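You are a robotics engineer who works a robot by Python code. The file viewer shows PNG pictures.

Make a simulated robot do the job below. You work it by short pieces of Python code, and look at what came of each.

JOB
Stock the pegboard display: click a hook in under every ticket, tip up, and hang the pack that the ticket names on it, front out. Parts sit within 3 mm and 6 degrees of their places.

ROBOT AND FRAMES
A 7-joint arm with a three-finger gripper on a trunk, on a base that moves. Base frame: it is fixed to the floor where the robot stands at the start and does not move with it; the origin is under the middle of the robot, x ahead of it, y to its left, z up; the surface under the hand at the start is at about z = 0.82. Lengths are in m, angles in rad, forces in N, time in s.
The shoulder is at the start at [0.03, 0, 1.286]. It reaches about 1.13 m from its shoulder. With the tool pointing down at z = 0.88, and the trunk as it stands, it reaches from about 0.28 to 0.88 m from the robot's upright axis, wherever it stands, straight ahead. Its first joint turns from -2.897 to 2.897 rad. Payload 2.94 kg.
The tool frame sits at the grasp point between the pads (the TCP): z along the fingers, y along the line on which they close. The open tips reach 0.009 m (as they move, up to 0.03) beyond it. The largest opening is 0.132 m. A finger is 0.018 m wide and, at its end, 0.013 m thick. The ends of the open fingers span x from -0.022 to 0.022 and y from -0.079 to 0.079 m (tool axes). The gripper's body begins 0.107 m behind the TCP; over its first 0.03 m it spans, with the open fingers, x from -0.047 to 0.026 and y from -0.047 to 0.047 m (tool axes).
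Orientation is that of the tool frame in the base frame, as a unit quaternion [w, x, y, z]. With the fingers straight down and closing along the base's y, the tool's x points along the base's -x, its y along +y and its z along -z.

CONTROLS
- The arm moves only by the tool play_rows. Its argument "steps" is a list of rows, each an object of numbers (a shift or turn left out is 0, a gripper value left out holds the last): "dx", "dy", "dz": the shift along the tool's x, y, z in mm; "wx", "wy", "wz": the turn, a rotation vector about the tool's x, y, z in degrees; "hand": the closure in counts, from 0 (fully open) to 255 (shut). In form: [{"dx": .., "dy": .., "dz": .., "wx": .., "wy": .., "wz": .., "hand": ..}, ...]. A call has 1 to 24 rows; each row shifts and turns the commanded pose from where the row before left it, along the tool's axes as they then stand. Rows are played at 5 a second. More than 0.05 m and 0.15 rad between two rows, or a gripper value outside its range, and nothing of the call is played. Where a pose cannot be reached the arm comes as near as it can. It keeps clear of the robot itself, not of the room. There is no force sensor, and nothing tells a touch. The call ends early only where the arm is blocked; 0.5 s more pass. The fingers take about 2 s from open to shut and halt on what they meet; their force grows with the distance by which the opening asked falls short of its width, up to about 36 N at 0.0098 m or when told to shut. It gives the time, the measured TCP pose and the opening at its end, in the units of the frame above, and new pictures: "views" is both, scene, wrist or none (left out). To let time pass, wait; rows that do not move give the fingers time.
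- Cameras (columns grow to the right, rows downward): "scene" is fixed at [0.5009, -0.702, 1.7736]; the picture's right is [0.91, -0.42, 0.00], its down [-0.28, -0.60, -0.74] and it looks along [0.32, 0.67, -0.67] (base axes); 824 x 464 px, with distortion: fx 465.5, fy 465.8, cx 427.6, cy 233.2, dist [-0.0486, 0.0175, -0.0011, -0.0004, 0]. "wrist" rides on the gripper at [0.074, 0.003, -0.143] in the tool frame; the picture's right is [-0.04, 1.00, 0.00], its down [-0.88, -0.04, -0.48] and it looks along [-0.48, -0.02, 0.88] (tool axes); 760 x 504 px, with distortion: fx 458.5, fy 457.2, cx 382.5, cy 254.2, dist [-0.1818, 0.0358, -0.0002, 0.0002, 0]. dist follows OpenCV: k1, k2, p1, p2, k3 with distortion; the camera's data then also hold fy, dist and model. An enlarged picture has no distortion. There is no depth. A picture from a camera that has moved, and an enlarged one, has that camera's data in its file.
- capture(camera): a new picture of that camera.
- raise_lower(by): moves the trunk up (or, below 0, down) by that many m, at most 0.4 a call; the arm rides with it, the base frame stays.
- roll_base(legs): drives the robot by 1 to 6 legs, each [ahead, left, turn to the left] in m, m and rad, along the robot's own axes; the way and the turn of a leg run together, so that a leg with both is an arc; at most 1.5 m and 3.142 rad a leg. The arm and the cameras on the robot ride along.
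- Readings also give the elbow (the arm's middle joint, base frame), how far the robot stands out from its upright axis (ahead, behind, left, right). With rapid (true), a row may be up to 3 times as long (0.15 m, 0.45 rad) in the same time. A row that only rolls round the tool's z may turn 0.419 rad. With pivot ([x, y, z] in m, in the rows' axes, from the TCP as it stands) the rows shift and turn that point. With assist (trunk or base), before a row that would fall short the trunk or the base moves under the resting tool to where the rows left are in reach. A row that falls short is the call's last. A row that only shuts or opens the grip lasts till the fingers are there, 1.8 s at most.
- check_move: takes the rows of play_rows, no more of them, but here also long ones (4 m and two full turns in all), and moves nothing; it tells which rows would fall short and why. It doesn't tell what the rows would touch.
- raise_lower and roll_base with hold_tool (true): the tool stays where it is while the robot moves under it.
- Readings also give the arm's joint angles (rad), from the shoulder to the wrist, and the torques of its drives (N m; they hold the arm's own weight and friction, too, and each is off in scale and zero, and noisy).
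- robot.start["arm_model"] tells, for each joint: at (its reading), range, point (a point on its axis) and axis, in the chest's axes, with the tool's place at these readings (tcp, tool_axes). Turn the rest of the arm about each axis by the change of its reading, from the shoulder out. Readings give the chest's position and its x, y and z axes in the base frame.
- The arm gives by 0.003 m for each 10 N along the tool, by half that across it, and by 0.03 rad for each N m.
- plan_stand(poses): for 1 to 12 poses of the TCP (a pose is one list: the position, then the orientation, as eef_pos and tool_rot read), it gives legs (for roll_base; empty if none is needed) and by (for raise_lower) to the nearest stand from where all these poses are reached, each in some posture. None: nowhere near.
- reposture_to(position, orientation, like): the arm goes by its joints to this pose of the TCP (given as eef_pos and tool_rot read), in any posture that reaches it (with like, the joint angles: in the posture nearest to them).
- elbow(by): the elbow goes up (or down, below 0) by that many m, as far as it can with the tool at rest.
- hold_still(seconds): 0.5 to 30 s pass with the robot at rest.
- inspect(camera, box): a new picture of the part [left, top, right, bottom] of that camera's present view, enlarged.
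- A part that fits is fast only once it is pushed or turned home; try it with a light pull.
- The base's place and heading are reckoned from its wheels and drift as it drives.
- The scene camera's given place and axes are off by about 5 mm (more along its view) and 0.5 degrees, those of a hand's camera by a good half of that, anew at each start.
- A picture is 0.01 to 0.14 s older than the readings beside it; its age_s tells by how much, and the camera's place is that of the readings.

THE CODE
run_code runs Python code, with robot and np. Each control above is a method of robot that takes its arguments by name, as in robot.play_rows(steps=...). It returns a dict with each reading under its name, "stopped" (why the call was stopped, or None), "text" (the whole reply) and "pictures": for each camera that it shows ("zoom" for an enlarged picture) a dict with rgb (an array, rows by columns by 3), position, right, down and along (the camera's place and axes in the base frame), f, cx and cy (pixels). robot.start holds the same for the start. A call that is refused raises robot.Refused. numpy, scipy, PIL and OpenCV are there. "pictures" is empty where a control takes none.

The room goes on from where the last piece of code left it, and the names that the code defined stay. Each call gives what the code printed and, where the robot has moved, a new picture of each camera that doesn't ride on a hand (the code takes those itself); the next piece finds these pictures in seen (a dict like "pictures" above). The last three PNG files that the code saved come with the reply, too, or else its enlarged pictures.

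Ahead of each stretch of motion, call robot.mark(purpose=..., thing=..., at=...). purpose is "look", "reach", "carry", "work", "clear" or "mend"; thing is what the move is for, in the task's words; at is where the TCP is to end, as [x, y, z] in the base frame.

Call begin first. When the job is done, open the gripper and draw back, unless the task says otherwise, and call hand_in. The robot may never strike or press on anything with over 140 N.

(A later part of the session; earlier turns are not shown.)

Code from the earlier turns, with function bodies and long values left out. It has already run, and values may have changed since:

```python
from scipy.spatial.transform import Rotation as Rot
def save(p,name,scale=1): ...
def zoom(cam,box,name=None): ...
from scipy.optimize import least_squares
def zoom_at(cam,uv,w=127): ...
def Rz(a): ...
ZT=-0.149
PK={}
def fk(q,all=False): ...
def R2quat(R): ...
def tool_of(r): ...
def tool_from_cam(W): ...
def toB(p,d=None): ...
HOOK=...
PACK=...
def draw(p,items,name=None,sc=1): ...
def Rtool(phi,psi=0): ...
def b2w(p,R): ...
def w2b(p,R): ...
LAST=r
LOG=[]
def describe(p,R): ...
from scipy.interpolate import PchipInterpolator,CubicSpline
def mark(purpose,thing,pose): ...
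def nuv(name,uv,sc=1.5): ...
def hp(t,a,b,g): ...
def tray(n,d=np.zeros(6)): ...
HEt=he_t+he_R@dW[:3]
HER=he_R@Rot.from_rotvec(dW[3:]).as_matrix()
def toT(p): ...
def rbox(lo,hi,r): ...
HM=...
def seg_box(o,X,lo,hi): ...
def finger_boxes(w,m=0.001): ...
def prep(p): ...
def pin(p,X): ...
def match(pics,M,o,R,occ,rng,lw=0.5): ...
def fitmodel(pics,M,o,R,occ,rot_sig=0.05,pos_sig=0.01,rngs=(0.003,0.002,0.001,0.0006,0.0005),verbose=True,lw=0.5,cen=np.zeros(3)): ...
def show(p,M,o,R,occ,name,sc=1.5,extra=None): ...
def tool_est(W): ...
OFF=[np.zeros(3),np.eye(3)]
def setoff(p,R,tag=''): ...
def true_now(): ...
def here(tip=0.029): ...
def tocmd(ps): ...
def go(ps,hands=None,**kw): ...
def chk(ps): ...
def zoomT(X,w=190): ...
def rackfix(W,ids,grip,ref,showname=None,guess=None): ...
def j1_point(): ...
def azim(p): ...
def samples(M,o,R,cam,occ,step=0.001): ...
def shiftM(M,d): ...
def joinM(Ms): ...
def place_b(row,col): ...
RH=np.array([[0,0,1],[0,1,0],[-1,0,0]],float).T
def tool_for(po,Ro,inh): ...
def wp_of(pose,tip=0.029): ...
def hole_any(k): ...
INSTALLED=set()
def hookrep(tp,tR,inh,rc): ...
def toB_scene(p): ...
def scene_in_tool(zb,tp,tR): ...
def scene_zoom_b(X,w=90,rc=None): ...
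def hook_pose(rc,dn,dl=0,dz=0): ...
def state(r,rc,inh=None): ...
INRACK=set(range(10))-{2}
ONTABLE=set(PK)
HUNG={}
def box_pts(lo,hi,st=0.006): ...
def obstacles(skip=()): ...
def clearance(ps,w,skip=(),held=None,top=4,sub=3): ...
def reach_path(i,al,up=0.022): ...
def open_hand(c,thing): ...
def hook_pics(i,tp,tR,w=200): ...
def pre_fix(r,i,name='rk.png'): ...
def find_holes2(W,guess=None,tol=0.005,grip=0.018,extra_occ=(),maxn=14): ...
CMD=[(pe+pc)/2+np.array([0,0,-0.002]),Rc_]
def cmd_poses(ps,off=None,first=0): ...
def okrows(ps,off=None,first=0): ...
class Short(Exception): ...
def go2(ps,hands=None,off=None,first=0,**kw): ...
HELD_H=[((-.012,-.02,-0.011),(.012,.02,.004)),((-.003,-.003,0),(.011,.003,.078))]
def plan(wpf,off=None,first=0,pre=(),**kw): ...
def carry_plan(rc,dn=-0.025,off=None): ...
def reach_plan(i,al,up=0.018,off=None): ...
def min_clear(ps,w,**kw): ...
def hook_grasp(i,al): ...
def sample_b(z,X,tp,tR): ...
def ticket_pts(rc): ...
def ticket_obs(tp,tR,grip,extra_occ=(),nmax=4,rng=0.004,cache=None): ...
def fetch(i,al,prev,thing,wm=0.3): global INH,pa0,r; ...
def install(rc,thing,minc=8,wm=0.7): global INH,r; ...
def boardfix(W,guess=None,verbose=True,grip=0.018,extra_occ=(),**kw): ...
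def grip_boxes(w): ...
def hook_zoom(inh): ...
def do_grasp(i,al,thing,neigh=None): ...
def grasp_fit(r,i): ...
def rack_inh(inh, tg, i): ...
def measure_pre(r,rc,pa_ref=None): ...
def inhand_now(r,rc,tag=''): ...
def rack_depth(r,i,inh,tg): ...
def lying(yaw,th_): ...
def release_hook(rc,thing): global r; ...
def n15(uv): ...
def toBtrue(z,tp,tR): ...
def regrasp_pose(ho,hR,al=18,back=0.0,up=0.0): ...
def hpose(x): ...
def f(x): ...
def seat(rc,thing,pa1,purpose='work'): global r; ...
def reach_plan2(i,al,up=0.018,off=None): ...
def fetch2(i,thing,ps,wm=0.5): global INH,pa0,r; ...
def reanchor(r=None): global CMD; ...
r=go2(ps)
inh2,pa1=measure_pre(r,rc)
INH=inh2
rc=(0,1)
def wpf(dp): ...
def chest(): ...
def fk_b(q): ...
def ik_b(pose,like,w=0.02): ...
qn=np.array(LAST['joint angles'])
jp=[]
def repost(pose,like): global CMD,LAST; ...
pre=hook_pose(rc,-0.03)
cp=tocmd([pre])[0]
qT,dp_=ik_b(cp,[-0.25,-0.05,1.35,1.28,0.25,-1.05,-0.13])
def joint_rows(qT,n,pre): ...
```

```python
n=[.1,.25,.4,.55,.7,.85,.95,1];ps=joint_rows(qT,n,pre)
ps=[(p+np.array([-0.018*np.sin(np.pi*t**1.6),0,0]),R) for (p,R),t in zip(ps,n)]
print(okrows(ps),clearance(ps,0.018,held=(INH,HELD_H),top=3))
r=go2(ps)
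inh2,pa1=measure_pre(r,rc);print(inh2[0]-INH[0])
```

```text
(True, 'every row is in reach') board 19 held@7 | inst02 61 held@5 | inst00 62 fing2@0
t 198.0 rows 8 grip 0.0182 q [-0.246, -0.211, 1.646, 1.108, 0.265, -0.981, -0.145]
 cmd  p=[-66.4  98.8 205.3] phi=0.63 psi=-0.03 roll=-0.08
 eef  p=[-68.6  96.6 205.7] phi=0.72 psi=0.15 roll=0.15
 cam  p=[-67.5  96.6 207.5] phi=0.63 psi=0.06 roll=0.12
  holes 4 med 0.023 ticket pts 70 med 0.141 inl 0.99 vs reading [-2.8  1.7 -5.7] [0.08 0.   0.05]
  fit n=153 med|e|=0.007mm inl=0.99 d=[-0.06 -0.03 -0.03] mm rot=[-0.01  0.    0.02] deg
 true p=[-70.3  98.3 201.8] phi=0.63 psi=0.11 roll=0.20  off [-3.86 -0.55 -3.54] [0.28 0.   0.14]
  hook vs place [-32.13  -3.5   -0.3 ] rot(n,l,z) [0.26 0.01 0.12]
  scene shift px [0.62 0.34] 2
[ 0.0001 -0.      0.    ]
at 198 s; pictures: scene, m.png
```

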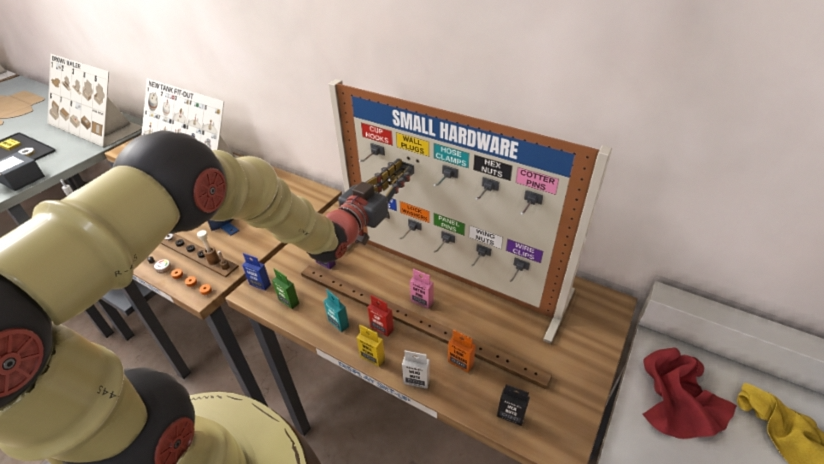

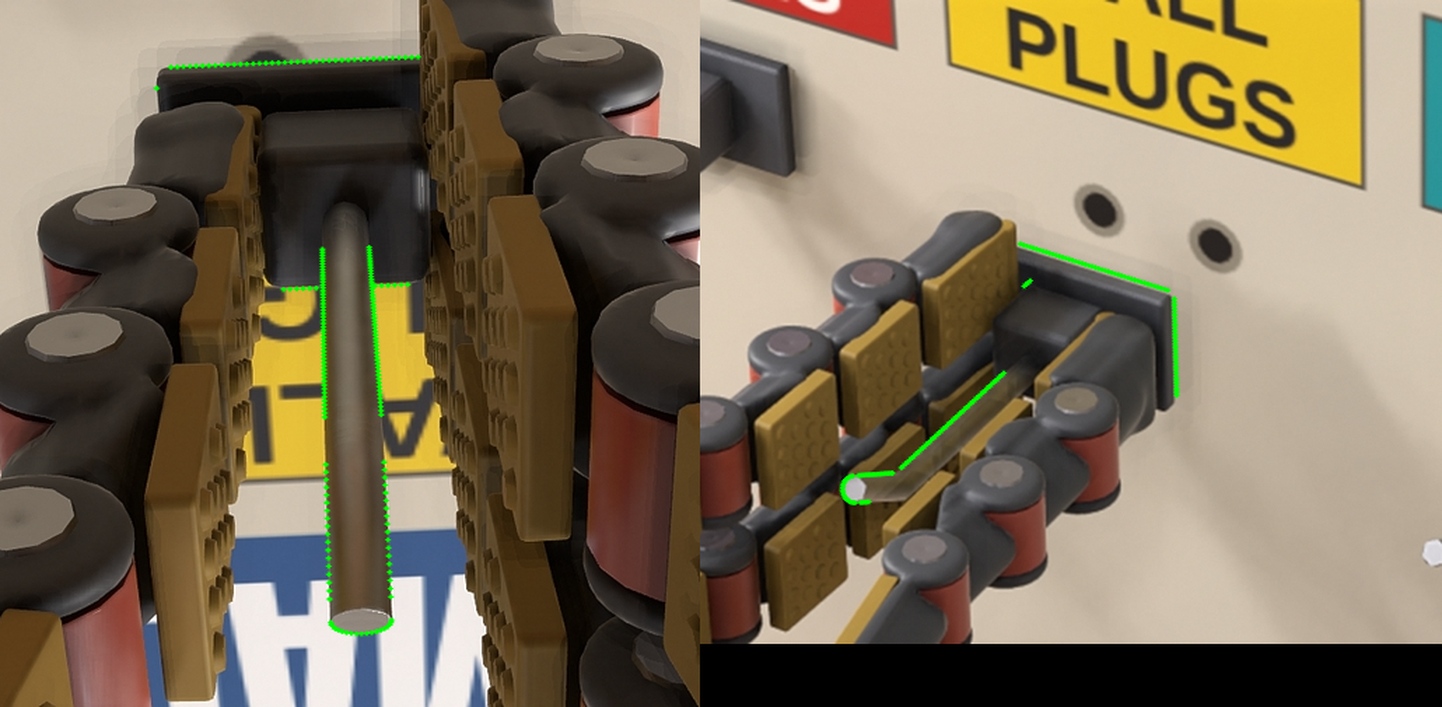

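```python
v=inh2[0]-HEt;v/=np.linalg.norm(v);INH=(inh2[0]-0.0008*v,inh2[1])
OFF[0]=OFF[0]+[0.0003,0.0006,0];OFF[1]=Rot.from_rotvec(Rot.from_matrix(OFF[1]).as_rotvec()*0.7).as_matrix()
seat((0,1),'hook for WALL PLUGS',pa1)
```

```text
t 201.1 rows 13 grip 0.0182 q [-0.241, -0.094, 1.571, 1.049, 0.264, -0.965, -0.148]
 cmd  p=[-36.9 101.8 205.9] phi=0.63 psi=-0.11 roll=-0.26
 eef  p=[-35.4 100.4 207.8] phi=0.57 psi=-0.00 roll=0.09
 cam  p=[-35.4 101.  206.9] phi=0.40 psi=-0.04 roll=0.08
  holes 0 med -1.000 ticket pts 59 med 0.116 inl 1.00 vs reading [-2.4  0.7 -4.8] [0.06 0.01 0.04]
  hook vs place [-0.33 -0.15 -0.11] rot(n,l,z) [ 0.21 -0.22  0.01]
  torques [-2.08, -18.32, -16.15, -10.16, -0.73, -0.78, 0.14]
  lag behind the pull mm [ 2.67 -0.16 -0.25]
HOLDS (0, 1)
at 201 s; pictures: scene, cmp.png
```

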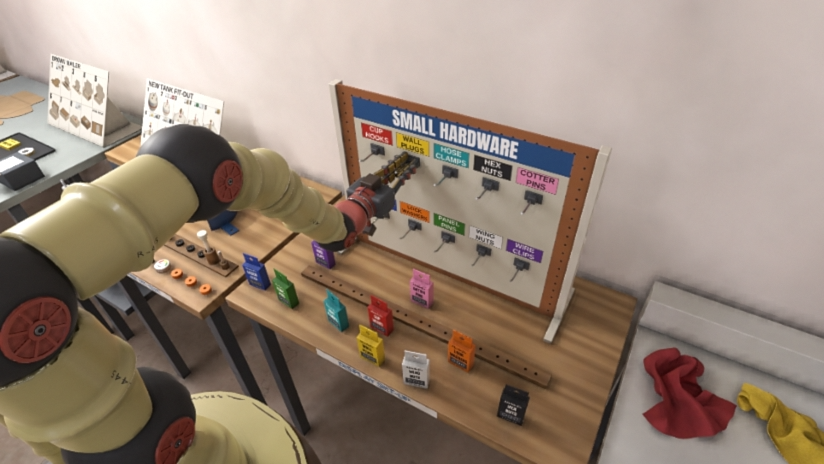

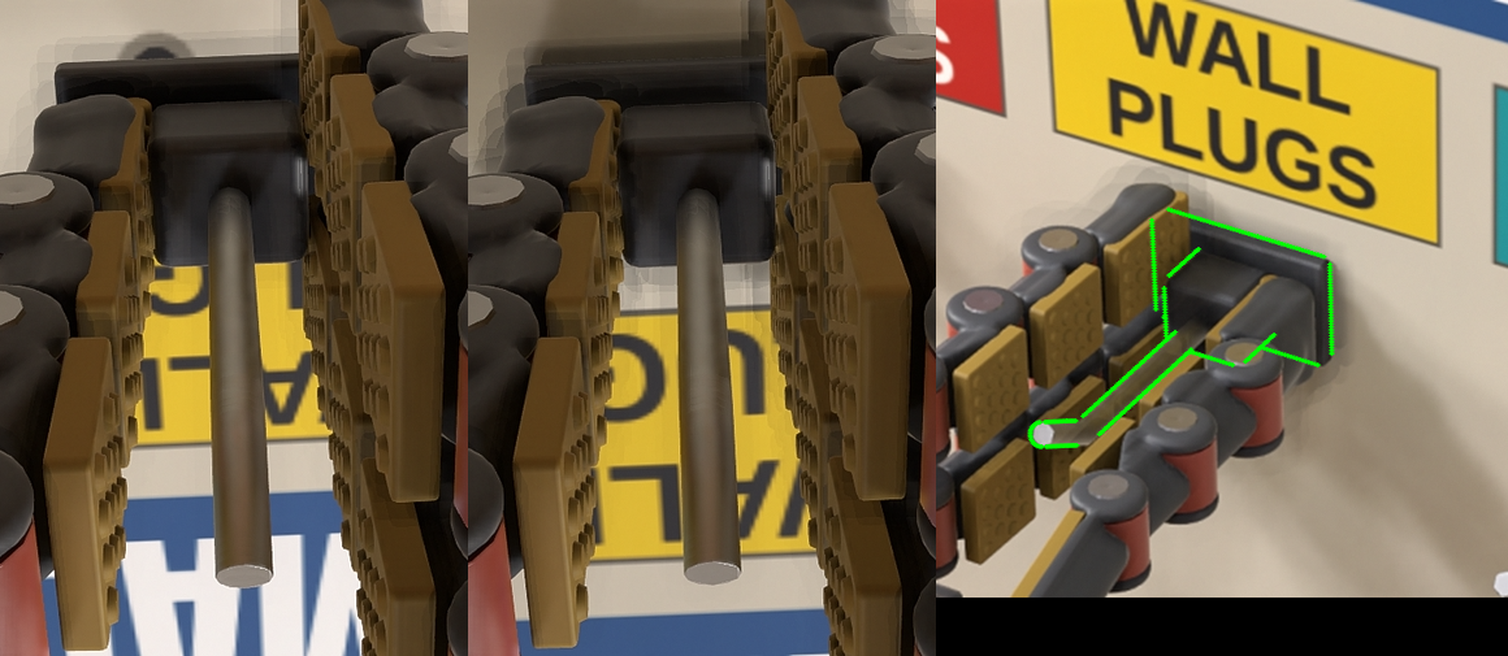

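```python
print(sorted(INSTALLED),INRACK,describe(*true_now()))
release_hook((0,1),'hook for WALL PLUGS')
draw(toB_scene(zoom('scene',[350,125,570,285])),[(HOOK,place_b(*rc_),RH) for rc_ in INSTALLED],'chk.png',1.6)
```

```text
[(0, 0), (0, 1), (0, 2), (0, 3), (0, 4), (1, 0), (1, 1), (1, 2), (1, 3), (1, 4)] set() p=[-40.4 101.9 202.4] phi=0.63 psi=-0.02 roll=-0.07
t 203.3 rows 6 grip 0.034 q [-0.283, -0.333, 1.644, 1.316, 0.293, -1.066, -0.141]
 cmd  p=[-123.9  101.8  205.9] phi=0.63 psi=-0.11 roll=-0.26
 eef  p=[-124.6   98.6  207.6] phi=0.57 psi=-0.00 roll=0.09
 cam  p=[-124.3   98.1  208.5] phi=0.37 psi=-0.03 roll=0.08
  holes 8 med 0.026 ticket pts 87 med 0.160 inl 1.00 vs reading [-2.5  1.4 -5.4] [0.05 0.09 0.08]
at 203 s; pictures: scene, z.png, chk.png
```

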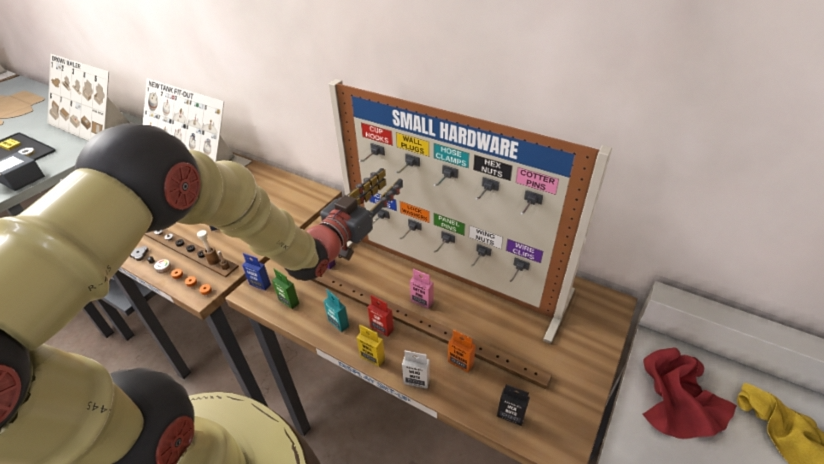

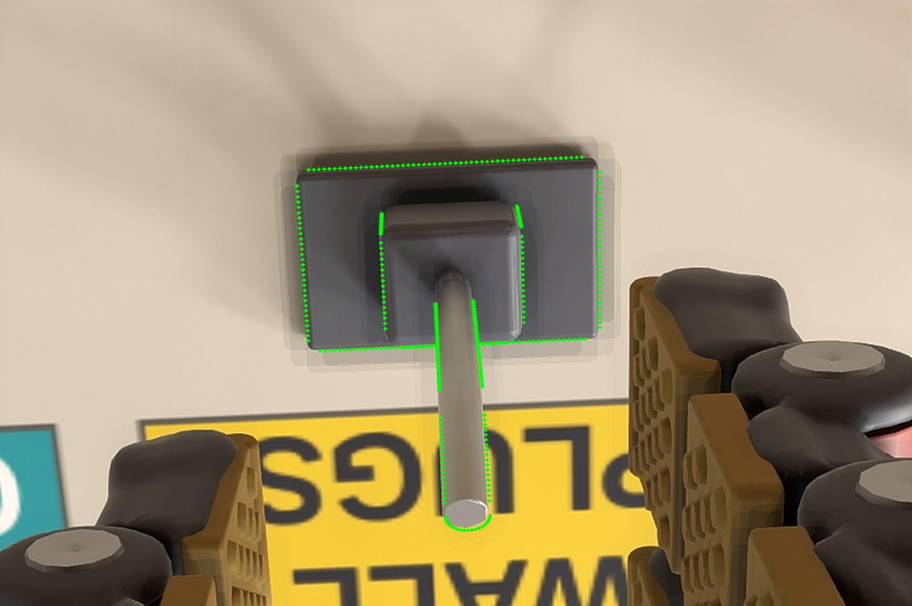

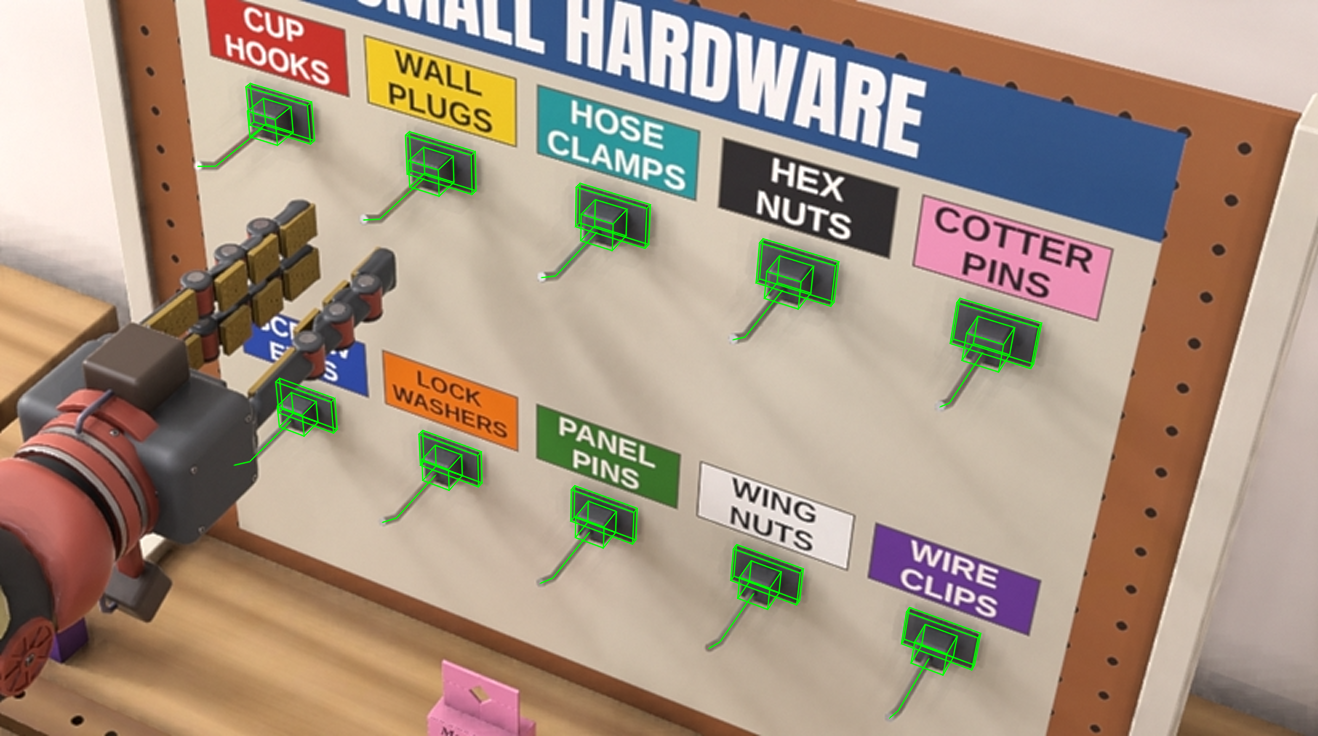

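```python
PHI=64;TIPP=0.031
def pack_grasp(k,back=0.0,up=0.0):
    n_,l_,yaw=PK[k];R=Rtool(PHI,np.degrees(yaw));G=np.array([n_,l_,ZT])+Rz(yaw)@np.array([0.005,0,0.043])
    return G-R[:,2]*(TIPP+back)+[0,0,up],R
SLOT=dict(blue=(1,0),orange=(1,1),green=(1,2),white=(1,3),purple=(1,4),red=(0,0),yellow=(0,1),teal=(0,2),black=(0,3),pink=(0,4))
OFF[0]=np.array([-0.002,0.0,-0.002]);OFF[1]=np.eye(3)
DROP=0.335
tgt=pack_grasp('blue',back=0.085,up=DROP);print(describe(*tgt))
qn=np.array(LAST['joint angles'])
for like in([-0.85,-0.1,0.9,1.1,-0.7,0.9,1.0],[-0.85,0.1,0.5,1.4,-0.7,0.9,1.0]):
    qT,dp_=ik_b(tocmd([tgt])[0],like);print(qT)
    jp=[]
    for t in np.linspace(0,1,11):
        p,R=fk_b(qn*(1-t)+qT*t);jp.append((p+dp_+OFF[0],R))
    print([np.round((p+R[:,2]*0.03)*1000).astype(int).tolist() for p,R in jp]);print(clearance(jp,0.034,top=4))
```

```text
p=[-331.4  432.   333.3] phi=64.00 psi=8.13 roll=0.00
[-0.929  -0.2199  0.9145  1.234  -0.3925  0.9126  0.9569]
[[-96, 102, 204], [-86, 177, 200], [-91, 248, 198], [-107, 311, 198], [-132, 363, 200], [-163, 403, 205], [-197, 430, 213], [-230, 446, 227], [-262, 450, 247], [-291, 446, 273], [-318, 434, 306]]
inst00 8 thumb@2 | inst01 11 thumb@1 | inst02 72 thumb2@0 | board 79 thumb@2
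[-0.929  -0.022   0.5175  1.5268 -0.4239  0.8265  1.0055]
[[-96, 102, 204], [-86, 178, 203], [-90, 249, 204], [-107, 312, 205], [-132, 364, 208], [-164, 404, 213], [-198, 431, 222], [-232, 446, 234], [-264, 450, 252], [-293, 446, 276], [-318, 434, 306]]
inst00 3 thumb@2 | inst01 11 thumb@1 | inst02 72 thumb2@0 | board 78 thumb@2
at 203 s; pictures: none, as the robot has not moved
```

```python
h0=here();e=wp_of(tgt)
def wpf(dp):
    m0=np.array([-0.145,0.13,0.205]);m1=np.array([-0.20,0.22,0.225]);m2=np.array([-0.27,0.36,0.275])
    return [h0,(m0,10,0.8*azim(m0)),(m1,25,azim(m1)+dp),(m2,55,azim(m2)+dp),e]
ps=plan(wpf,None,0);print(len(ps),clearance(ps,0.06,top=4))
mark('reach','SCREW EYES pack',pack_grasp('blue'))
try: r=go2(ps,[None,None]+[112]*(len(ps)-2))
except Short as e_: print(e_);reanchor()
print(LAST['text'])
```

```text
try 0 would fall short: row 9, 10, 11, 12, 13, 14, 15 (row 9: the arm can't take that pose from this posture; short by 0.011 m and 0.035 rad; another postur
  try 1 would fall short: row 10, 11 (row 10: the arm can't take that pose from this posture; short by 0.029 m and 0.105 rad; another posture of the arm reach
  try 2 would fall short: row 9, 10, 11, 12, 13, 14, 15 (row 9: the arm can't take that pose from this posture; short by 0.011 m and 0.035 rad; another postur
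  try 3 would fall short: row 9, 10, 11, 12, 13, 14, 15 (row 9: the arm can't take that pose from this posture; short by 0.019 m and 0.07 rad; another posture
  try 4 would fall short: row 9, 10, 11, 12 (row 9: the arm can't take that pose from this posture; short by 0.011 m and 0.035 rad; another posture of the arm
  try 5 would fall short: row 10, 11, 12, 13, 14, 15, 16 (row 10: the arm can't take that pose from this posture; short by 0.006 m and 0.017 rad; another post
  try 6 would fall short: row 10, 11, 12 (row 10: the arm can't take that pose from this posture; short by 0.029 m and 0.105 rad; another posture of the arm r
  try 7 would fall short: row 10, 11 (row 10: the arm can't take that pose from this posture; short by 0.029 m and 0.105 rad; another posture of the arm reach
  try 8 would fall short: row 10, 11, 12, 13, 14, 15, 16 (row 10: the arm can't take that pose from this posture; short by 0.031 m and 0.105 rad; another post
  try 9 would fall short: row 10, 11 (row 10: the arm can't take that pose from this posture; short by 0.029 m and 0.105 rad; another posture of the arm reach
Traceback (most recent call last):
  File "code88", line 5, in <module>
    ps=plan(wpf,None,0);print(len(ps),clearance(ps,0.06,top=4))
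  File "code33", line 12, in plan
    raise Short('no plan')
Short: no plan
at 203 s; pictures: scene
```

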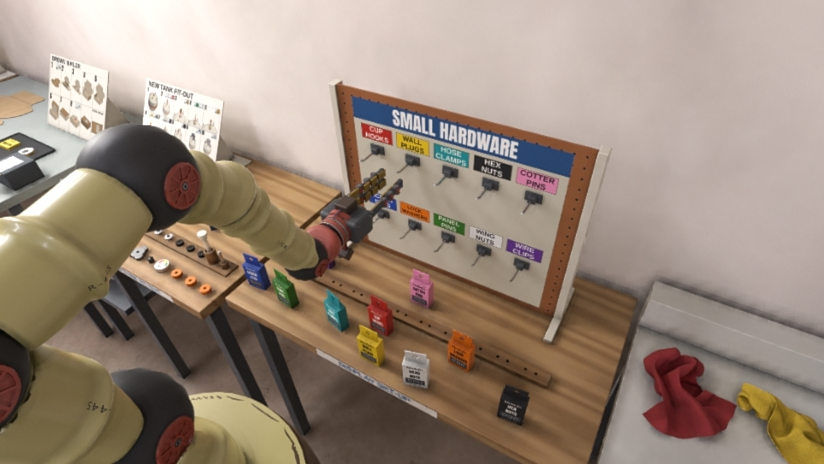

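```python
import inspect as _i, types
print('PACK',PACK[:3],len(PACK)); print(HM['caps'],HM['boxes'])
print('CMD',CMD,'OFF',OFF); print(LAST.keys()); print(PK); print(ONTABLE,HUNG,INSTALLED)
print(HEt,HER)
S=robot.capture(camera='scene')['pictures']['scene'];save(S,'s.png',1.5)
W=robot.capture(camera='wrist')['pictures']['wrist'];save(W,'w.png')
```

```text
PACK [(array([-0.013, -0.028,  0.   ]), array([-0.013, -0.028,  0.078])), (array([-0.013, -0.028,  0.   ]), array([-0.013,  0.028,  0.   ])), (array([-0.013, -0.028,  0.   ]), array([ 0.013, -0.028,  0.   ]))] 28
[(array([0.   , 0.   , 0.018]), array([0.   , 0.   , 0.062]), 0.0022), (array([0.   , 0.   , 0.062]), array([0.0081, 0.    , 0.0765]), 0.0022)] [((-0.012, -0.02, 0), (0.012, 0.02, 0.004)), ((-0.008, -0.009, 0.004), (0.008, 0.009, 0.018))]
CMD [array([0.7684, 0.1074, 1.1717]), array([[-0.0063, -0.5767,  0.8169],
       [-0.01  ,  0.8169,  0.5767],
       [-0.9999, -0.0046, -0.0109]])] OFF [array([-0.002,  0.   , -0.002]), array([[1., 0., 0.],
       [0., 1., 0.],
       [0., 0., 1.]])]
dict_keys(['stopped', 'text', 'time', 'eef_pos', 'tool_rot', 'grip_width', 'joint angles', 'joint torques', 'elbow', "joints allow a turn about the tool's z of", 'trunk travel left (down, up)', 'robot x, y, heading', 'stands out', 'chest position', 'chest axes', 'pictures'])
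{'blue': array([-0.286 ,  0.4385,  0.1419]), 'green': array([-0.2923,  0.3247, -0.1152]), 'teal': array([-0.2831,  0.1642, -0.2234]), 'purple': array([-0.1285,  0.3325, -0.0524]), 'pink': array([-0.1161,  0.0146,  0.0165]), 'red': array([-0.2411,  0.0588, -0.0347]), 'yellow': array([-0.3261,  0.0292,  0.0254]), 'white': array([-0.3271, -0.0941,  0.3088]), 'orange': array([-0.2353, -0.1607, -0.0351]), 'black': array([-0.3007, -0.315 ,  0.1089])}
{'blue', 'white', 'green', 'red', 'pink', 'black', 'teal', 'yellow', 'orange', 'purple'} {} {(0, 1), (1, 2), (0, 4), (0, 0), (1, 1), (0, 3), (1, 4), (0, 2), (1, 0), (1, 3)}
[ 0.0705 -0.0006 -0.1435] [[-0.0423 -0.879  -0.4749]
 [ 0.9991 -0.0392 -0.0164]
 [-0.0042 -0.4751  0.8799]]
at 203 s; pictures: s.png, w.png
```

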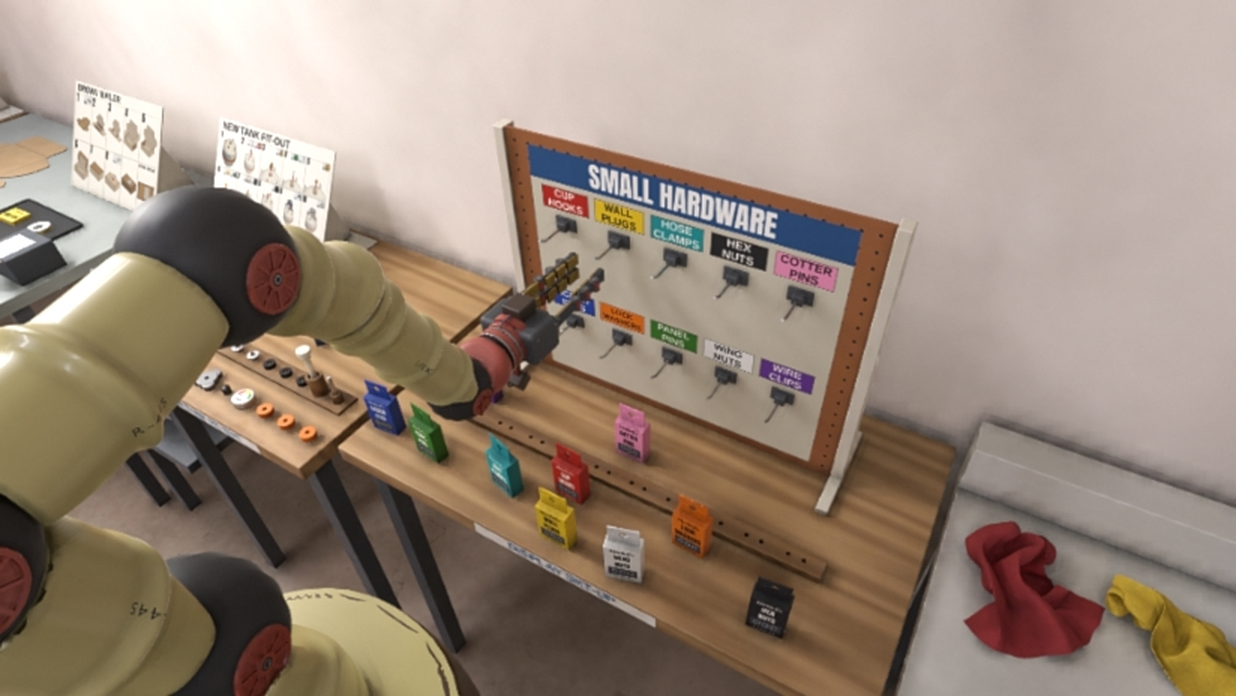

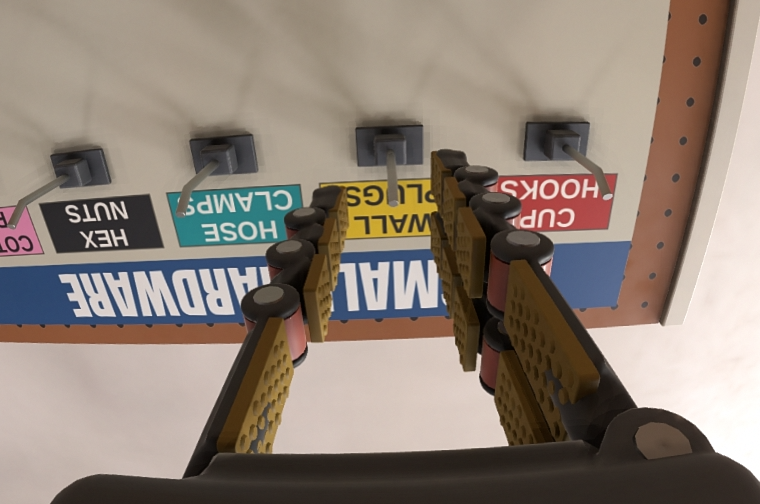

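```python
print([ (j['range']) for j in robot.start['arm_model']['joints']] if 'joints' in robot.start['arm_model'] else robot.start['arm_model'])
DROP=0.335
tgt=pack_grasp('blue',back=0.085,up=DROP);print(describe(*tgt))
qn=np.array(LAST['joint angles'])
def jspline(Q,endpose,vmax=0.043,wmax=0.135):
    Q=np.array(Q);p0,R0_=true_now();pf,Rf_=fk_b(Q[0]);pe,Re=fk_b(Q[-1])
    def dist(a,b): return max(np.linalg.norm(a[0]-b[0])/vmax,Rot.from_matrix(a[1].T@b[1]).magnitude()/wmax,1e-6)
    t=np.r_[0,np.cumsum([dist(fk_b(Q[i]),fk_b(Q[i+1])) for i in range(len(Q)-1)])];t/=t[-1]
    f=PchipInterpolator(t,Q)
    def pose(u):
        p,R=fk_b(f(u))
        dR=Rot.from_rotvec(Rot.from_matrix(R0_@Rf_.T).as_rotvec()*(1-u)+Rot.from_matrix(endpose[1]@Re.T).as_rotvec()*u).as_matrix()
        return p+(p0-pf)*(1-u)+(endpose[0]-pe)*u,dR@R
    uu=np.linspace(0,1,200);S_=[pose(u) for u in uu];sl=np.r_[0,np.cumsum([dist(S_[i],S_[i+1]) for i in range(199)])];L=sl[-1]
    for n in range(3,80):
        wt=np.ones(n);wt[:2]=[0.35,0.75];wt[-2:]=[0.7,0.3]
        if wt.sum()>=L: break
    us=np.interp(np.cumsum(wt)/wt.sum()*L,sl,uu)
    return [pose(u) for u in us],f(us)
p0,R0_=true_now()
cands=[]
for back in (0.07,0.10):
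  q1,_=ik_b((p0+[-back,0.015,0.02],Rtool(8,2)),qn+[0,0,-0.05,0,0,0,0])
  for like in ([-0.93,-0.02,0.52,1.53,-0.42,0.83,1.0],[-0.93,-0.22,0.91,1.23,-0.39,0.91,0.96],[-0.9,-0.35,1.2,1.1,-0.3,0.9,0.9],[-0.7,-0.35,1.4,1.1,-0.1,0.9,0.7]):
    qT,_=ik_b(tgt,like)
    ps,qs=jspline([qn,q1,qT],tgt)
    ok,t=okrows(ps)
    print(back,np.round(q1,2),np.round(qT,2),len(ps),ok,t[:200]);print('   ',clearance(ps,0.05))
    cands.append((ok,ps,qs))
```

```text
{'at': [-0.2145, -0.04939, 0.19059, 1.77413, 0.0, 1.224, 0.21433], 'range': [[-2.86234, 2.86234], [-1.46608, 2.05949], [-0.45379, 1.65806], [0.03491, 2.56563], [-2.86234, 2.86234], [-2.00713, 2.00713], [-3.00197, 3.00197]], 'point': [[0.0265, -0.0017, -0.1768], [0.0259, -0.002, 0.0012], [0.0144, -0.0047, 0.2244], [0.0846, 0.0104, 0.4402], [0.2198, 0.0399, 0.4352], [0.4783, 0.0963, 0.3413], [0.4787, 0.0964, 0.2713]], 'axis': [[0.0032, 0.0015, -1.0], [-0.2128, 0.9771, 0.0008], [-0.2128, 0.9771, 0.0008], [-0.2128, 0.9771, 0.0008], [0.9208, 0.2008, -0.3344], [-0.2128, 0.9771, 0.0008], [0.0055, 0.0021, -1.0]], 'slides': [False, False, False, False, False, False, False], 'tcp': [0.4798, 0.0968, 0.0733], 'tool_axes': [[-1.0, 0.0, -0.0055], [0.0, 1.0, 0.0021], [0.0055, 0.0021, -1.0]]}
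p=[-331.4  432.   333.3] phi=64.00 psi=8.13 roll=0.00
0.07 [-0.36 -0.55  1.52  1.66  0.36 -0.95 -0.18] [-0.93 -0.02  0.52  1.53 -0.43  0.82  1.01] 18 True every row is in reach
    inst01 38 fing@0 | inst02 69 thumb@0 | inst00 69 fing@0 | board 107 fing@0
0.07 [-0.36 -0.55  1.52  1.66  0.36 -0.95 -0.18] [-0.93 -0.22  0.92  1.24 -0.39  0.91  0.96] 16 True every row is in reach
    inst01 39 fing@0 | inst02 69 thumb@0 | inst00 69 fing@0 | board 107 fing@0
0.07 [-0.36 -0.55  1.52  1.66  0.36 -0.95 -0.18] [-0.93 -0.33  1.15  1.05 -0.38  0.98  0.93] 16 True every row is in reach
    inst01 38 fing@0 | inst02 69 thumb@0 | inst00 69 fing@0 | board 107 fing@0
0.07 [-0.36 -0.55  1.52  1.66  0.36 -0.95 -0.18] [-0.93 -0.38  1.26  0.94 -0.37  1.01  0.91] 15 True every row is in reach
    inst01 39 fing@0 | inst02 69 thumb@0 | inst00 69 fing@0 | board 107 fing@0
0.1 [-0.39 -0.6   1.5   1.77  0.39 -0.99 -0.18] [-0.93 -0.02  0.52  1.53 -0.43  0.82  1.01] 18 True every row is in reach
    inst01 38 fing@0 | inst02 68 thumb@0 | inst00 71 fing@0 | board 108 fing@0
0.1 [-0.39 -0.6   1.5   1.77  0.39 -0.99 -0.18] [-0.93 -0.22  0.92  1.24 -0.39  0.91  0.96] 17 True every row is in reach
    inst01 38 fing@0 | inst02 68 thumb@0 | inst00 71 fing@0 | board 108 fing@0
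0.1 [-0.39 -0.6   1.5   1.77  0.39 -0.99 -0.18] [-0.93 -0.33  1.15  1.05 -0.38  0.98  0.93] 17 True every row is in reach
    inst01 38 fing@0 | inst02 68 thumb@0 | inst00 70 fing@0 | board 107 fing@0
0.1 [-0.39 -0.6   1.5   1.77  0.39 -0.99 -0.18] [-0.93 -0.38  1.26  0.94 -0.37  1.01  0.91] 16 True every row is in reach
    inst01 38 fing@0 | inst02 69 thumb@0 | inst00 70 fing@0 | board 108 fing@0
at 203 s; pictures: scene
```

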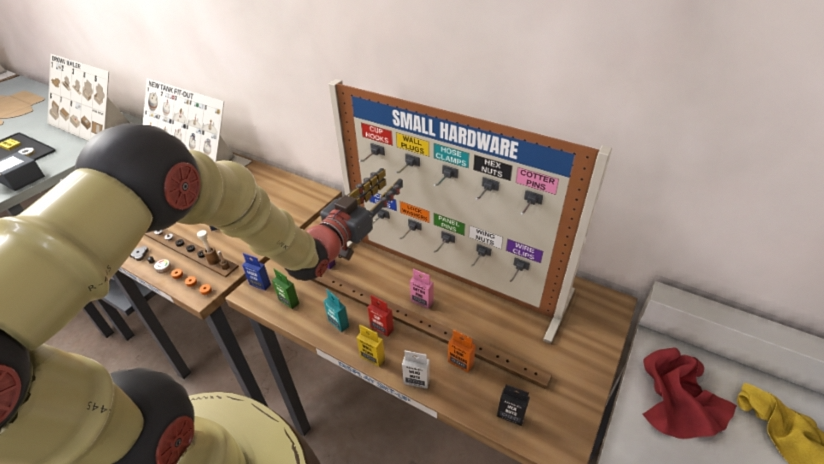

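```python
ok,ps,qs=cands[1]
print(np.round(qs[:,4:],2).T)
mark('reach','SCREW EYES pack',pack_grasp('blue'))
hands=[None,None]+list(np.linspace(190,112,9)[1:])+[None]*(len(ps)-10)
r=go2(ps,hands)
print(r['text'])
W=r['pictures']['wrist'];save(W,'w.png')
p,R=fk_b(LAST['joint angles']);c,A=chest();_,_,pts,_=fk(np.array(LAST['joint angles']),all=True)
print(np.round([w2b(c+A@x,np.eye(3))[0] for x in pts],3))
```

```text
[[ 0.31  0.34  0.36  0.35  0.34  0.31  0.27  0.22  0.16  0.09  0.   -0.1
  -0.2  -0.3  -0.37 -0.39]
 [-1.05 -1.02 -0.94 -0.85 -0.74 -0.63 -0.5  -0.36 -0.21 -0.03  0.15  0.35
   0.55  0.74  0.86  0.91]
 [-0.15 -0.17 -0.18 -0.16 -0.12 -0.07 -0.01  0.07  0.17  0.28  0.41  0.55
   0.69  0.83  0.92  0.96]]
t 207.0 rows 16 grip 0.0737 q [-0.923, -0.218, 0.897, 1.262, -0.389, 0.892, 0.956]
 cmd  p=[-329.4  432.   335.3] phi=64.00 psi=8.13 roll=0.00
 eef  p=[-329.7  430.1  336.3] phi=64.10 psi=8.35 roll=0.33
 cam  p=[-328.4  430.2  336.4] phi=64.05 psi=8.11 roll=0.35
time: 207.0
eef_pos: [0.4107, 0.2562, 1.3021]
tool_rot: [0.207, -0.362, 0.905, 0.086]
grip_width: 0.0737
joint angles: [-0.923, -0.218, 0.897, 1.262, -0.389, 0.892, 0.956]
joint torques: [-1.29, -17.73, -18.36, -14.25, -1.2, -0.31, 0.14]
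elbow: [0.3035, -0.2342, 1.658]
joints allow a turn about the tool's z of: [2.094, -4.014]
trunk travel left (down, up): [-0.352, 0.188]
robot x, y, heading: [0.2717, -0.3746, 0.59]
stands out: [0.493, 0.277, 0.502, 0.27]
chest position: [0.2724, -0.3675, 1.2892]
chest axes: [[0.83, 0.5577, -0.0027], [-0.5577, 0.83, -0.0034], [0.0004, 0.0043, 1.0]]
[[-0.777 -0.002  0.147]
 [-0.777 -0.001  0.325]
 [-0.808 -0.039  0.543]
 [-0.7    0.097  0.691]
 [-0.614  0.205  0.681]
 [-0.451  0.409  0.58 ]
 [-0.42   0.414  0.517]]
at 207 s; pictures: scene, w.png
```

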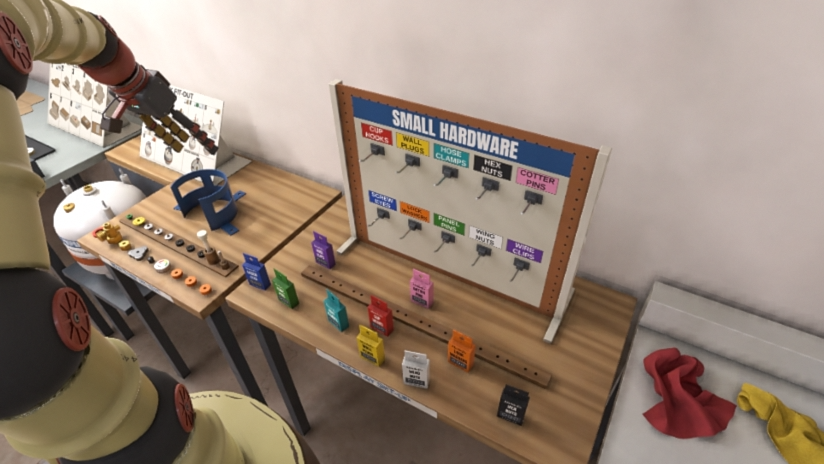

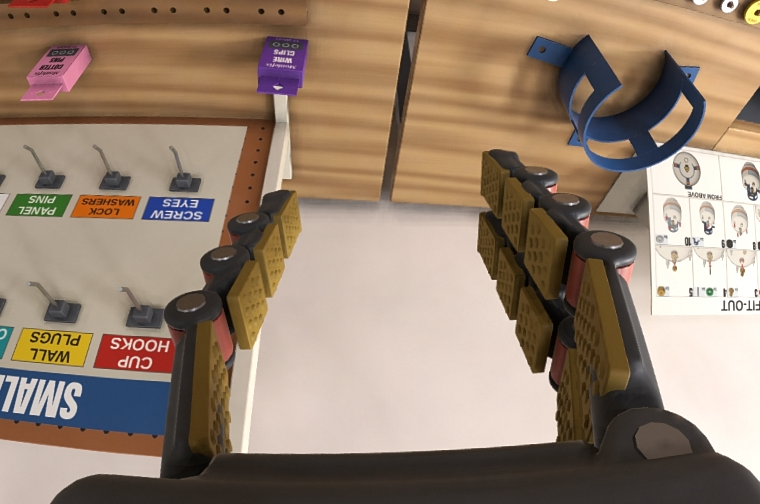

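```python
pre=pack_grasp('blue',back=0.085)
print(clearance([true_now(),pre],0.074,sub=20))
c0=np.array(LAST['chest position']);e0=np.array(LAST['eef_pos'])
rr=robot.raise_lower(by=-DROP);print(rr['text'])
LAST=rr;rr['pictures']=robot.capture(camera='wrist')['pictures']
print('dchest',np.array(rr['chest position'])-c0,'deef',np.array(rr['eef_pos'])-e0)
CMD[0]=CMD[0]+np.array([0,0,-DROP])
W=rr['pictures']['wrist']
print(' cmd ',describe(*w2b(*CMD)));print(' eef ',describe(*w2b(*tool_of(rr))));print(' cam ',describe(*w2b(*tool_from_cam(W))));print(' est ',describe(*tool_est(W)))
draw(toB(W),[(PACK,np.r_[PK[k][:2],ZT],Rz(PK[k][2])) for k in ONTABLE],'w.png',1.5)
```

```text
blue 24 fing@1 | green 39 thumb@1 | table 110 fing@1 | rack 152 thumb@1
time: 214.0
eef_pos: [0.4102, 0.255, 0.9685]
tool_rot: [0.207, -0.362, 0.905, 0.086]
grip_width: 0.0737
joint angles: [-0.923, -0.229, 0.923, 1.243, -0.389, 0.894, 0.955]
joint torques: [-0.24, -16.86, -18.27, -14.44, -1.14, -0.35, 0.13]
elbow: [0.3041, -0.2299, 1.3203]
trunk travel left (down, up): [-0.017, 0.523]
robot x, y, heading: [0.2717, -0.3746, 0.59]
stands out: [0.493, 0.277, 0.502, 0.27]
chest position: [0.2736, -0.3681, 0.9585]
chest axes: [[0.83, 0.5577, -0.0025], [-0.5577, 0.83, -0.0034], [0.0002, 0.0042, 1.0]]
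dchest [ 0.0012 -0.0006 -0.3307] deef [-0.0005 -0.0012 -0.3336]
 cmd  p=[-329.4  432.     0.3] phi=64.00 psi=8.13 roll=0.00
 eef  p=[-330.8  429.4    2.7] phi=64.10 psi=8.35 roll=0.33
 cam  p=[-330.7  429.5    3.3] phi=63.96 psi=8.17 roll=0.32
 est  p=[-330.7  429.5    3.3] phi=63.96 psi=8.17 roll=0.32
at 214 s; pictures: scene, w.png
```

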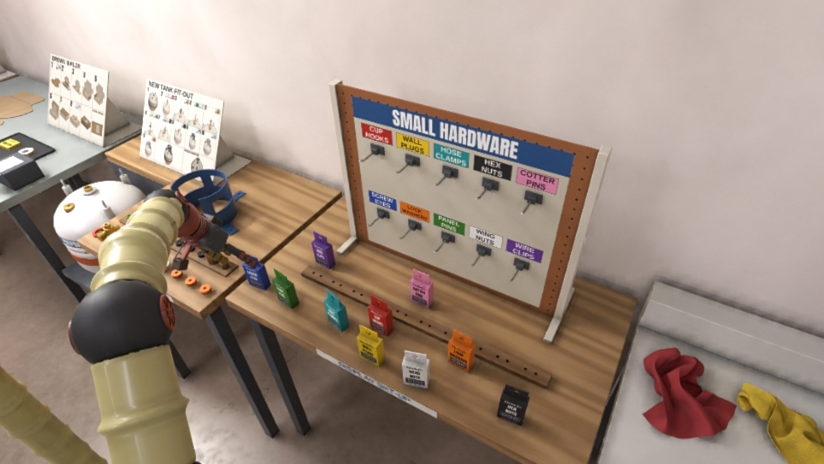

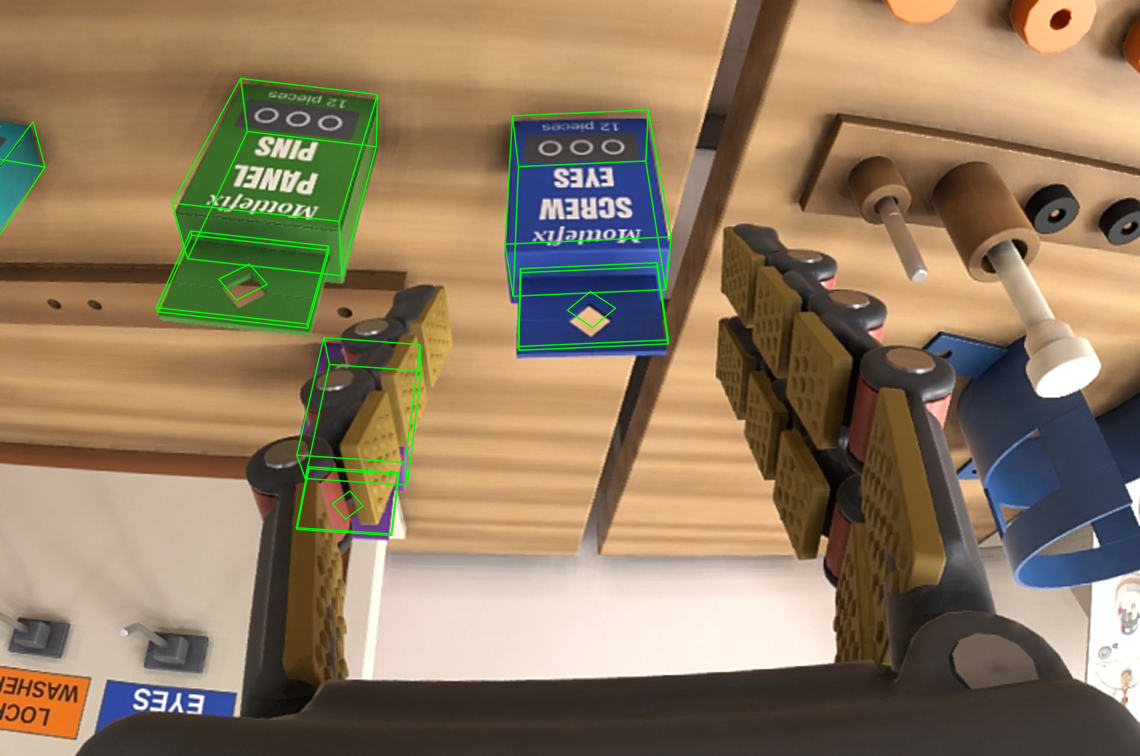

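```python
Wpre=W
zb=toT(zoom_at('wrist',(393,155),260));save(zb,'zb.png',1.5)
zg=toT(zoom_at('wrist',(180,135),280));save(zg,'zg.png',1.5)
zd=toT(zoom_at('wrist',(393,205),127));save(zd,'zd.png',1.5)
print(zb['rgb'].shape,zb['f'])
print([ (np.round(a,4),np.round(b,4)) for a,b in PACK[12:]])
```

```text
(505, 760, 3) 1263.6
[(array([-0.001, -0.024,  0.078]), array([-0.001, -0.024,  0.113])), (array([-0.001, -0.024,  0.078]), array([-0.001,  0.024,  0.078])), (array([-0.001, -0.024,  0.078]), array([ 0.001, -0.024,  0.078])), (array([-0.001, -0.024,  0.113]), array([-0.001,  0.024,  0.113])), (array([-0.001, -0.024,  0.113]), array([ 0.001, -0.024,  0.113])), (array([-0.001,  0.024,  0.078]), array([-0.001,  0.024,  0.113])), (array([-0.001,  0.024,  0.078]), array([0.001, 0.024, 0.078])), (array([-0.001,  0.024,  0.113]), array([0.001, 0.024, 0.113])), (array([ 0.001, -0.024,  0.078]), array([ 0.001, -0.024,  0.113])), (array([ 0.001, -0.024,  0.078]), array([0.001, 0.024, 0.078])), (array([ 0.001, -0.024,  0.113]), array([0.001, 0.024, 0.113])), (array([0.001, 0.024, 0.078]), array([0.001, 0.024, 0.113])), (array([-0.001 ,  0.008 ,  0.0985]), array([-0.001 ,  0.    ,  0.1065])), (array([-0.001 ,  0.    ,  0.1065]), array([-0.001 , -0.008 ,  0.0985])), (array([-0.001 , -0.008 ,  0.0985]), array([-0.001 ,  0.    ,  0.0905])), (array([-0.001 ,  0.    ,  0.0905]), array([-0.001 ,  0.008 ,  0.0985]))]
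at 214 s; pictures: zb.png, zg.png, zd.png
```

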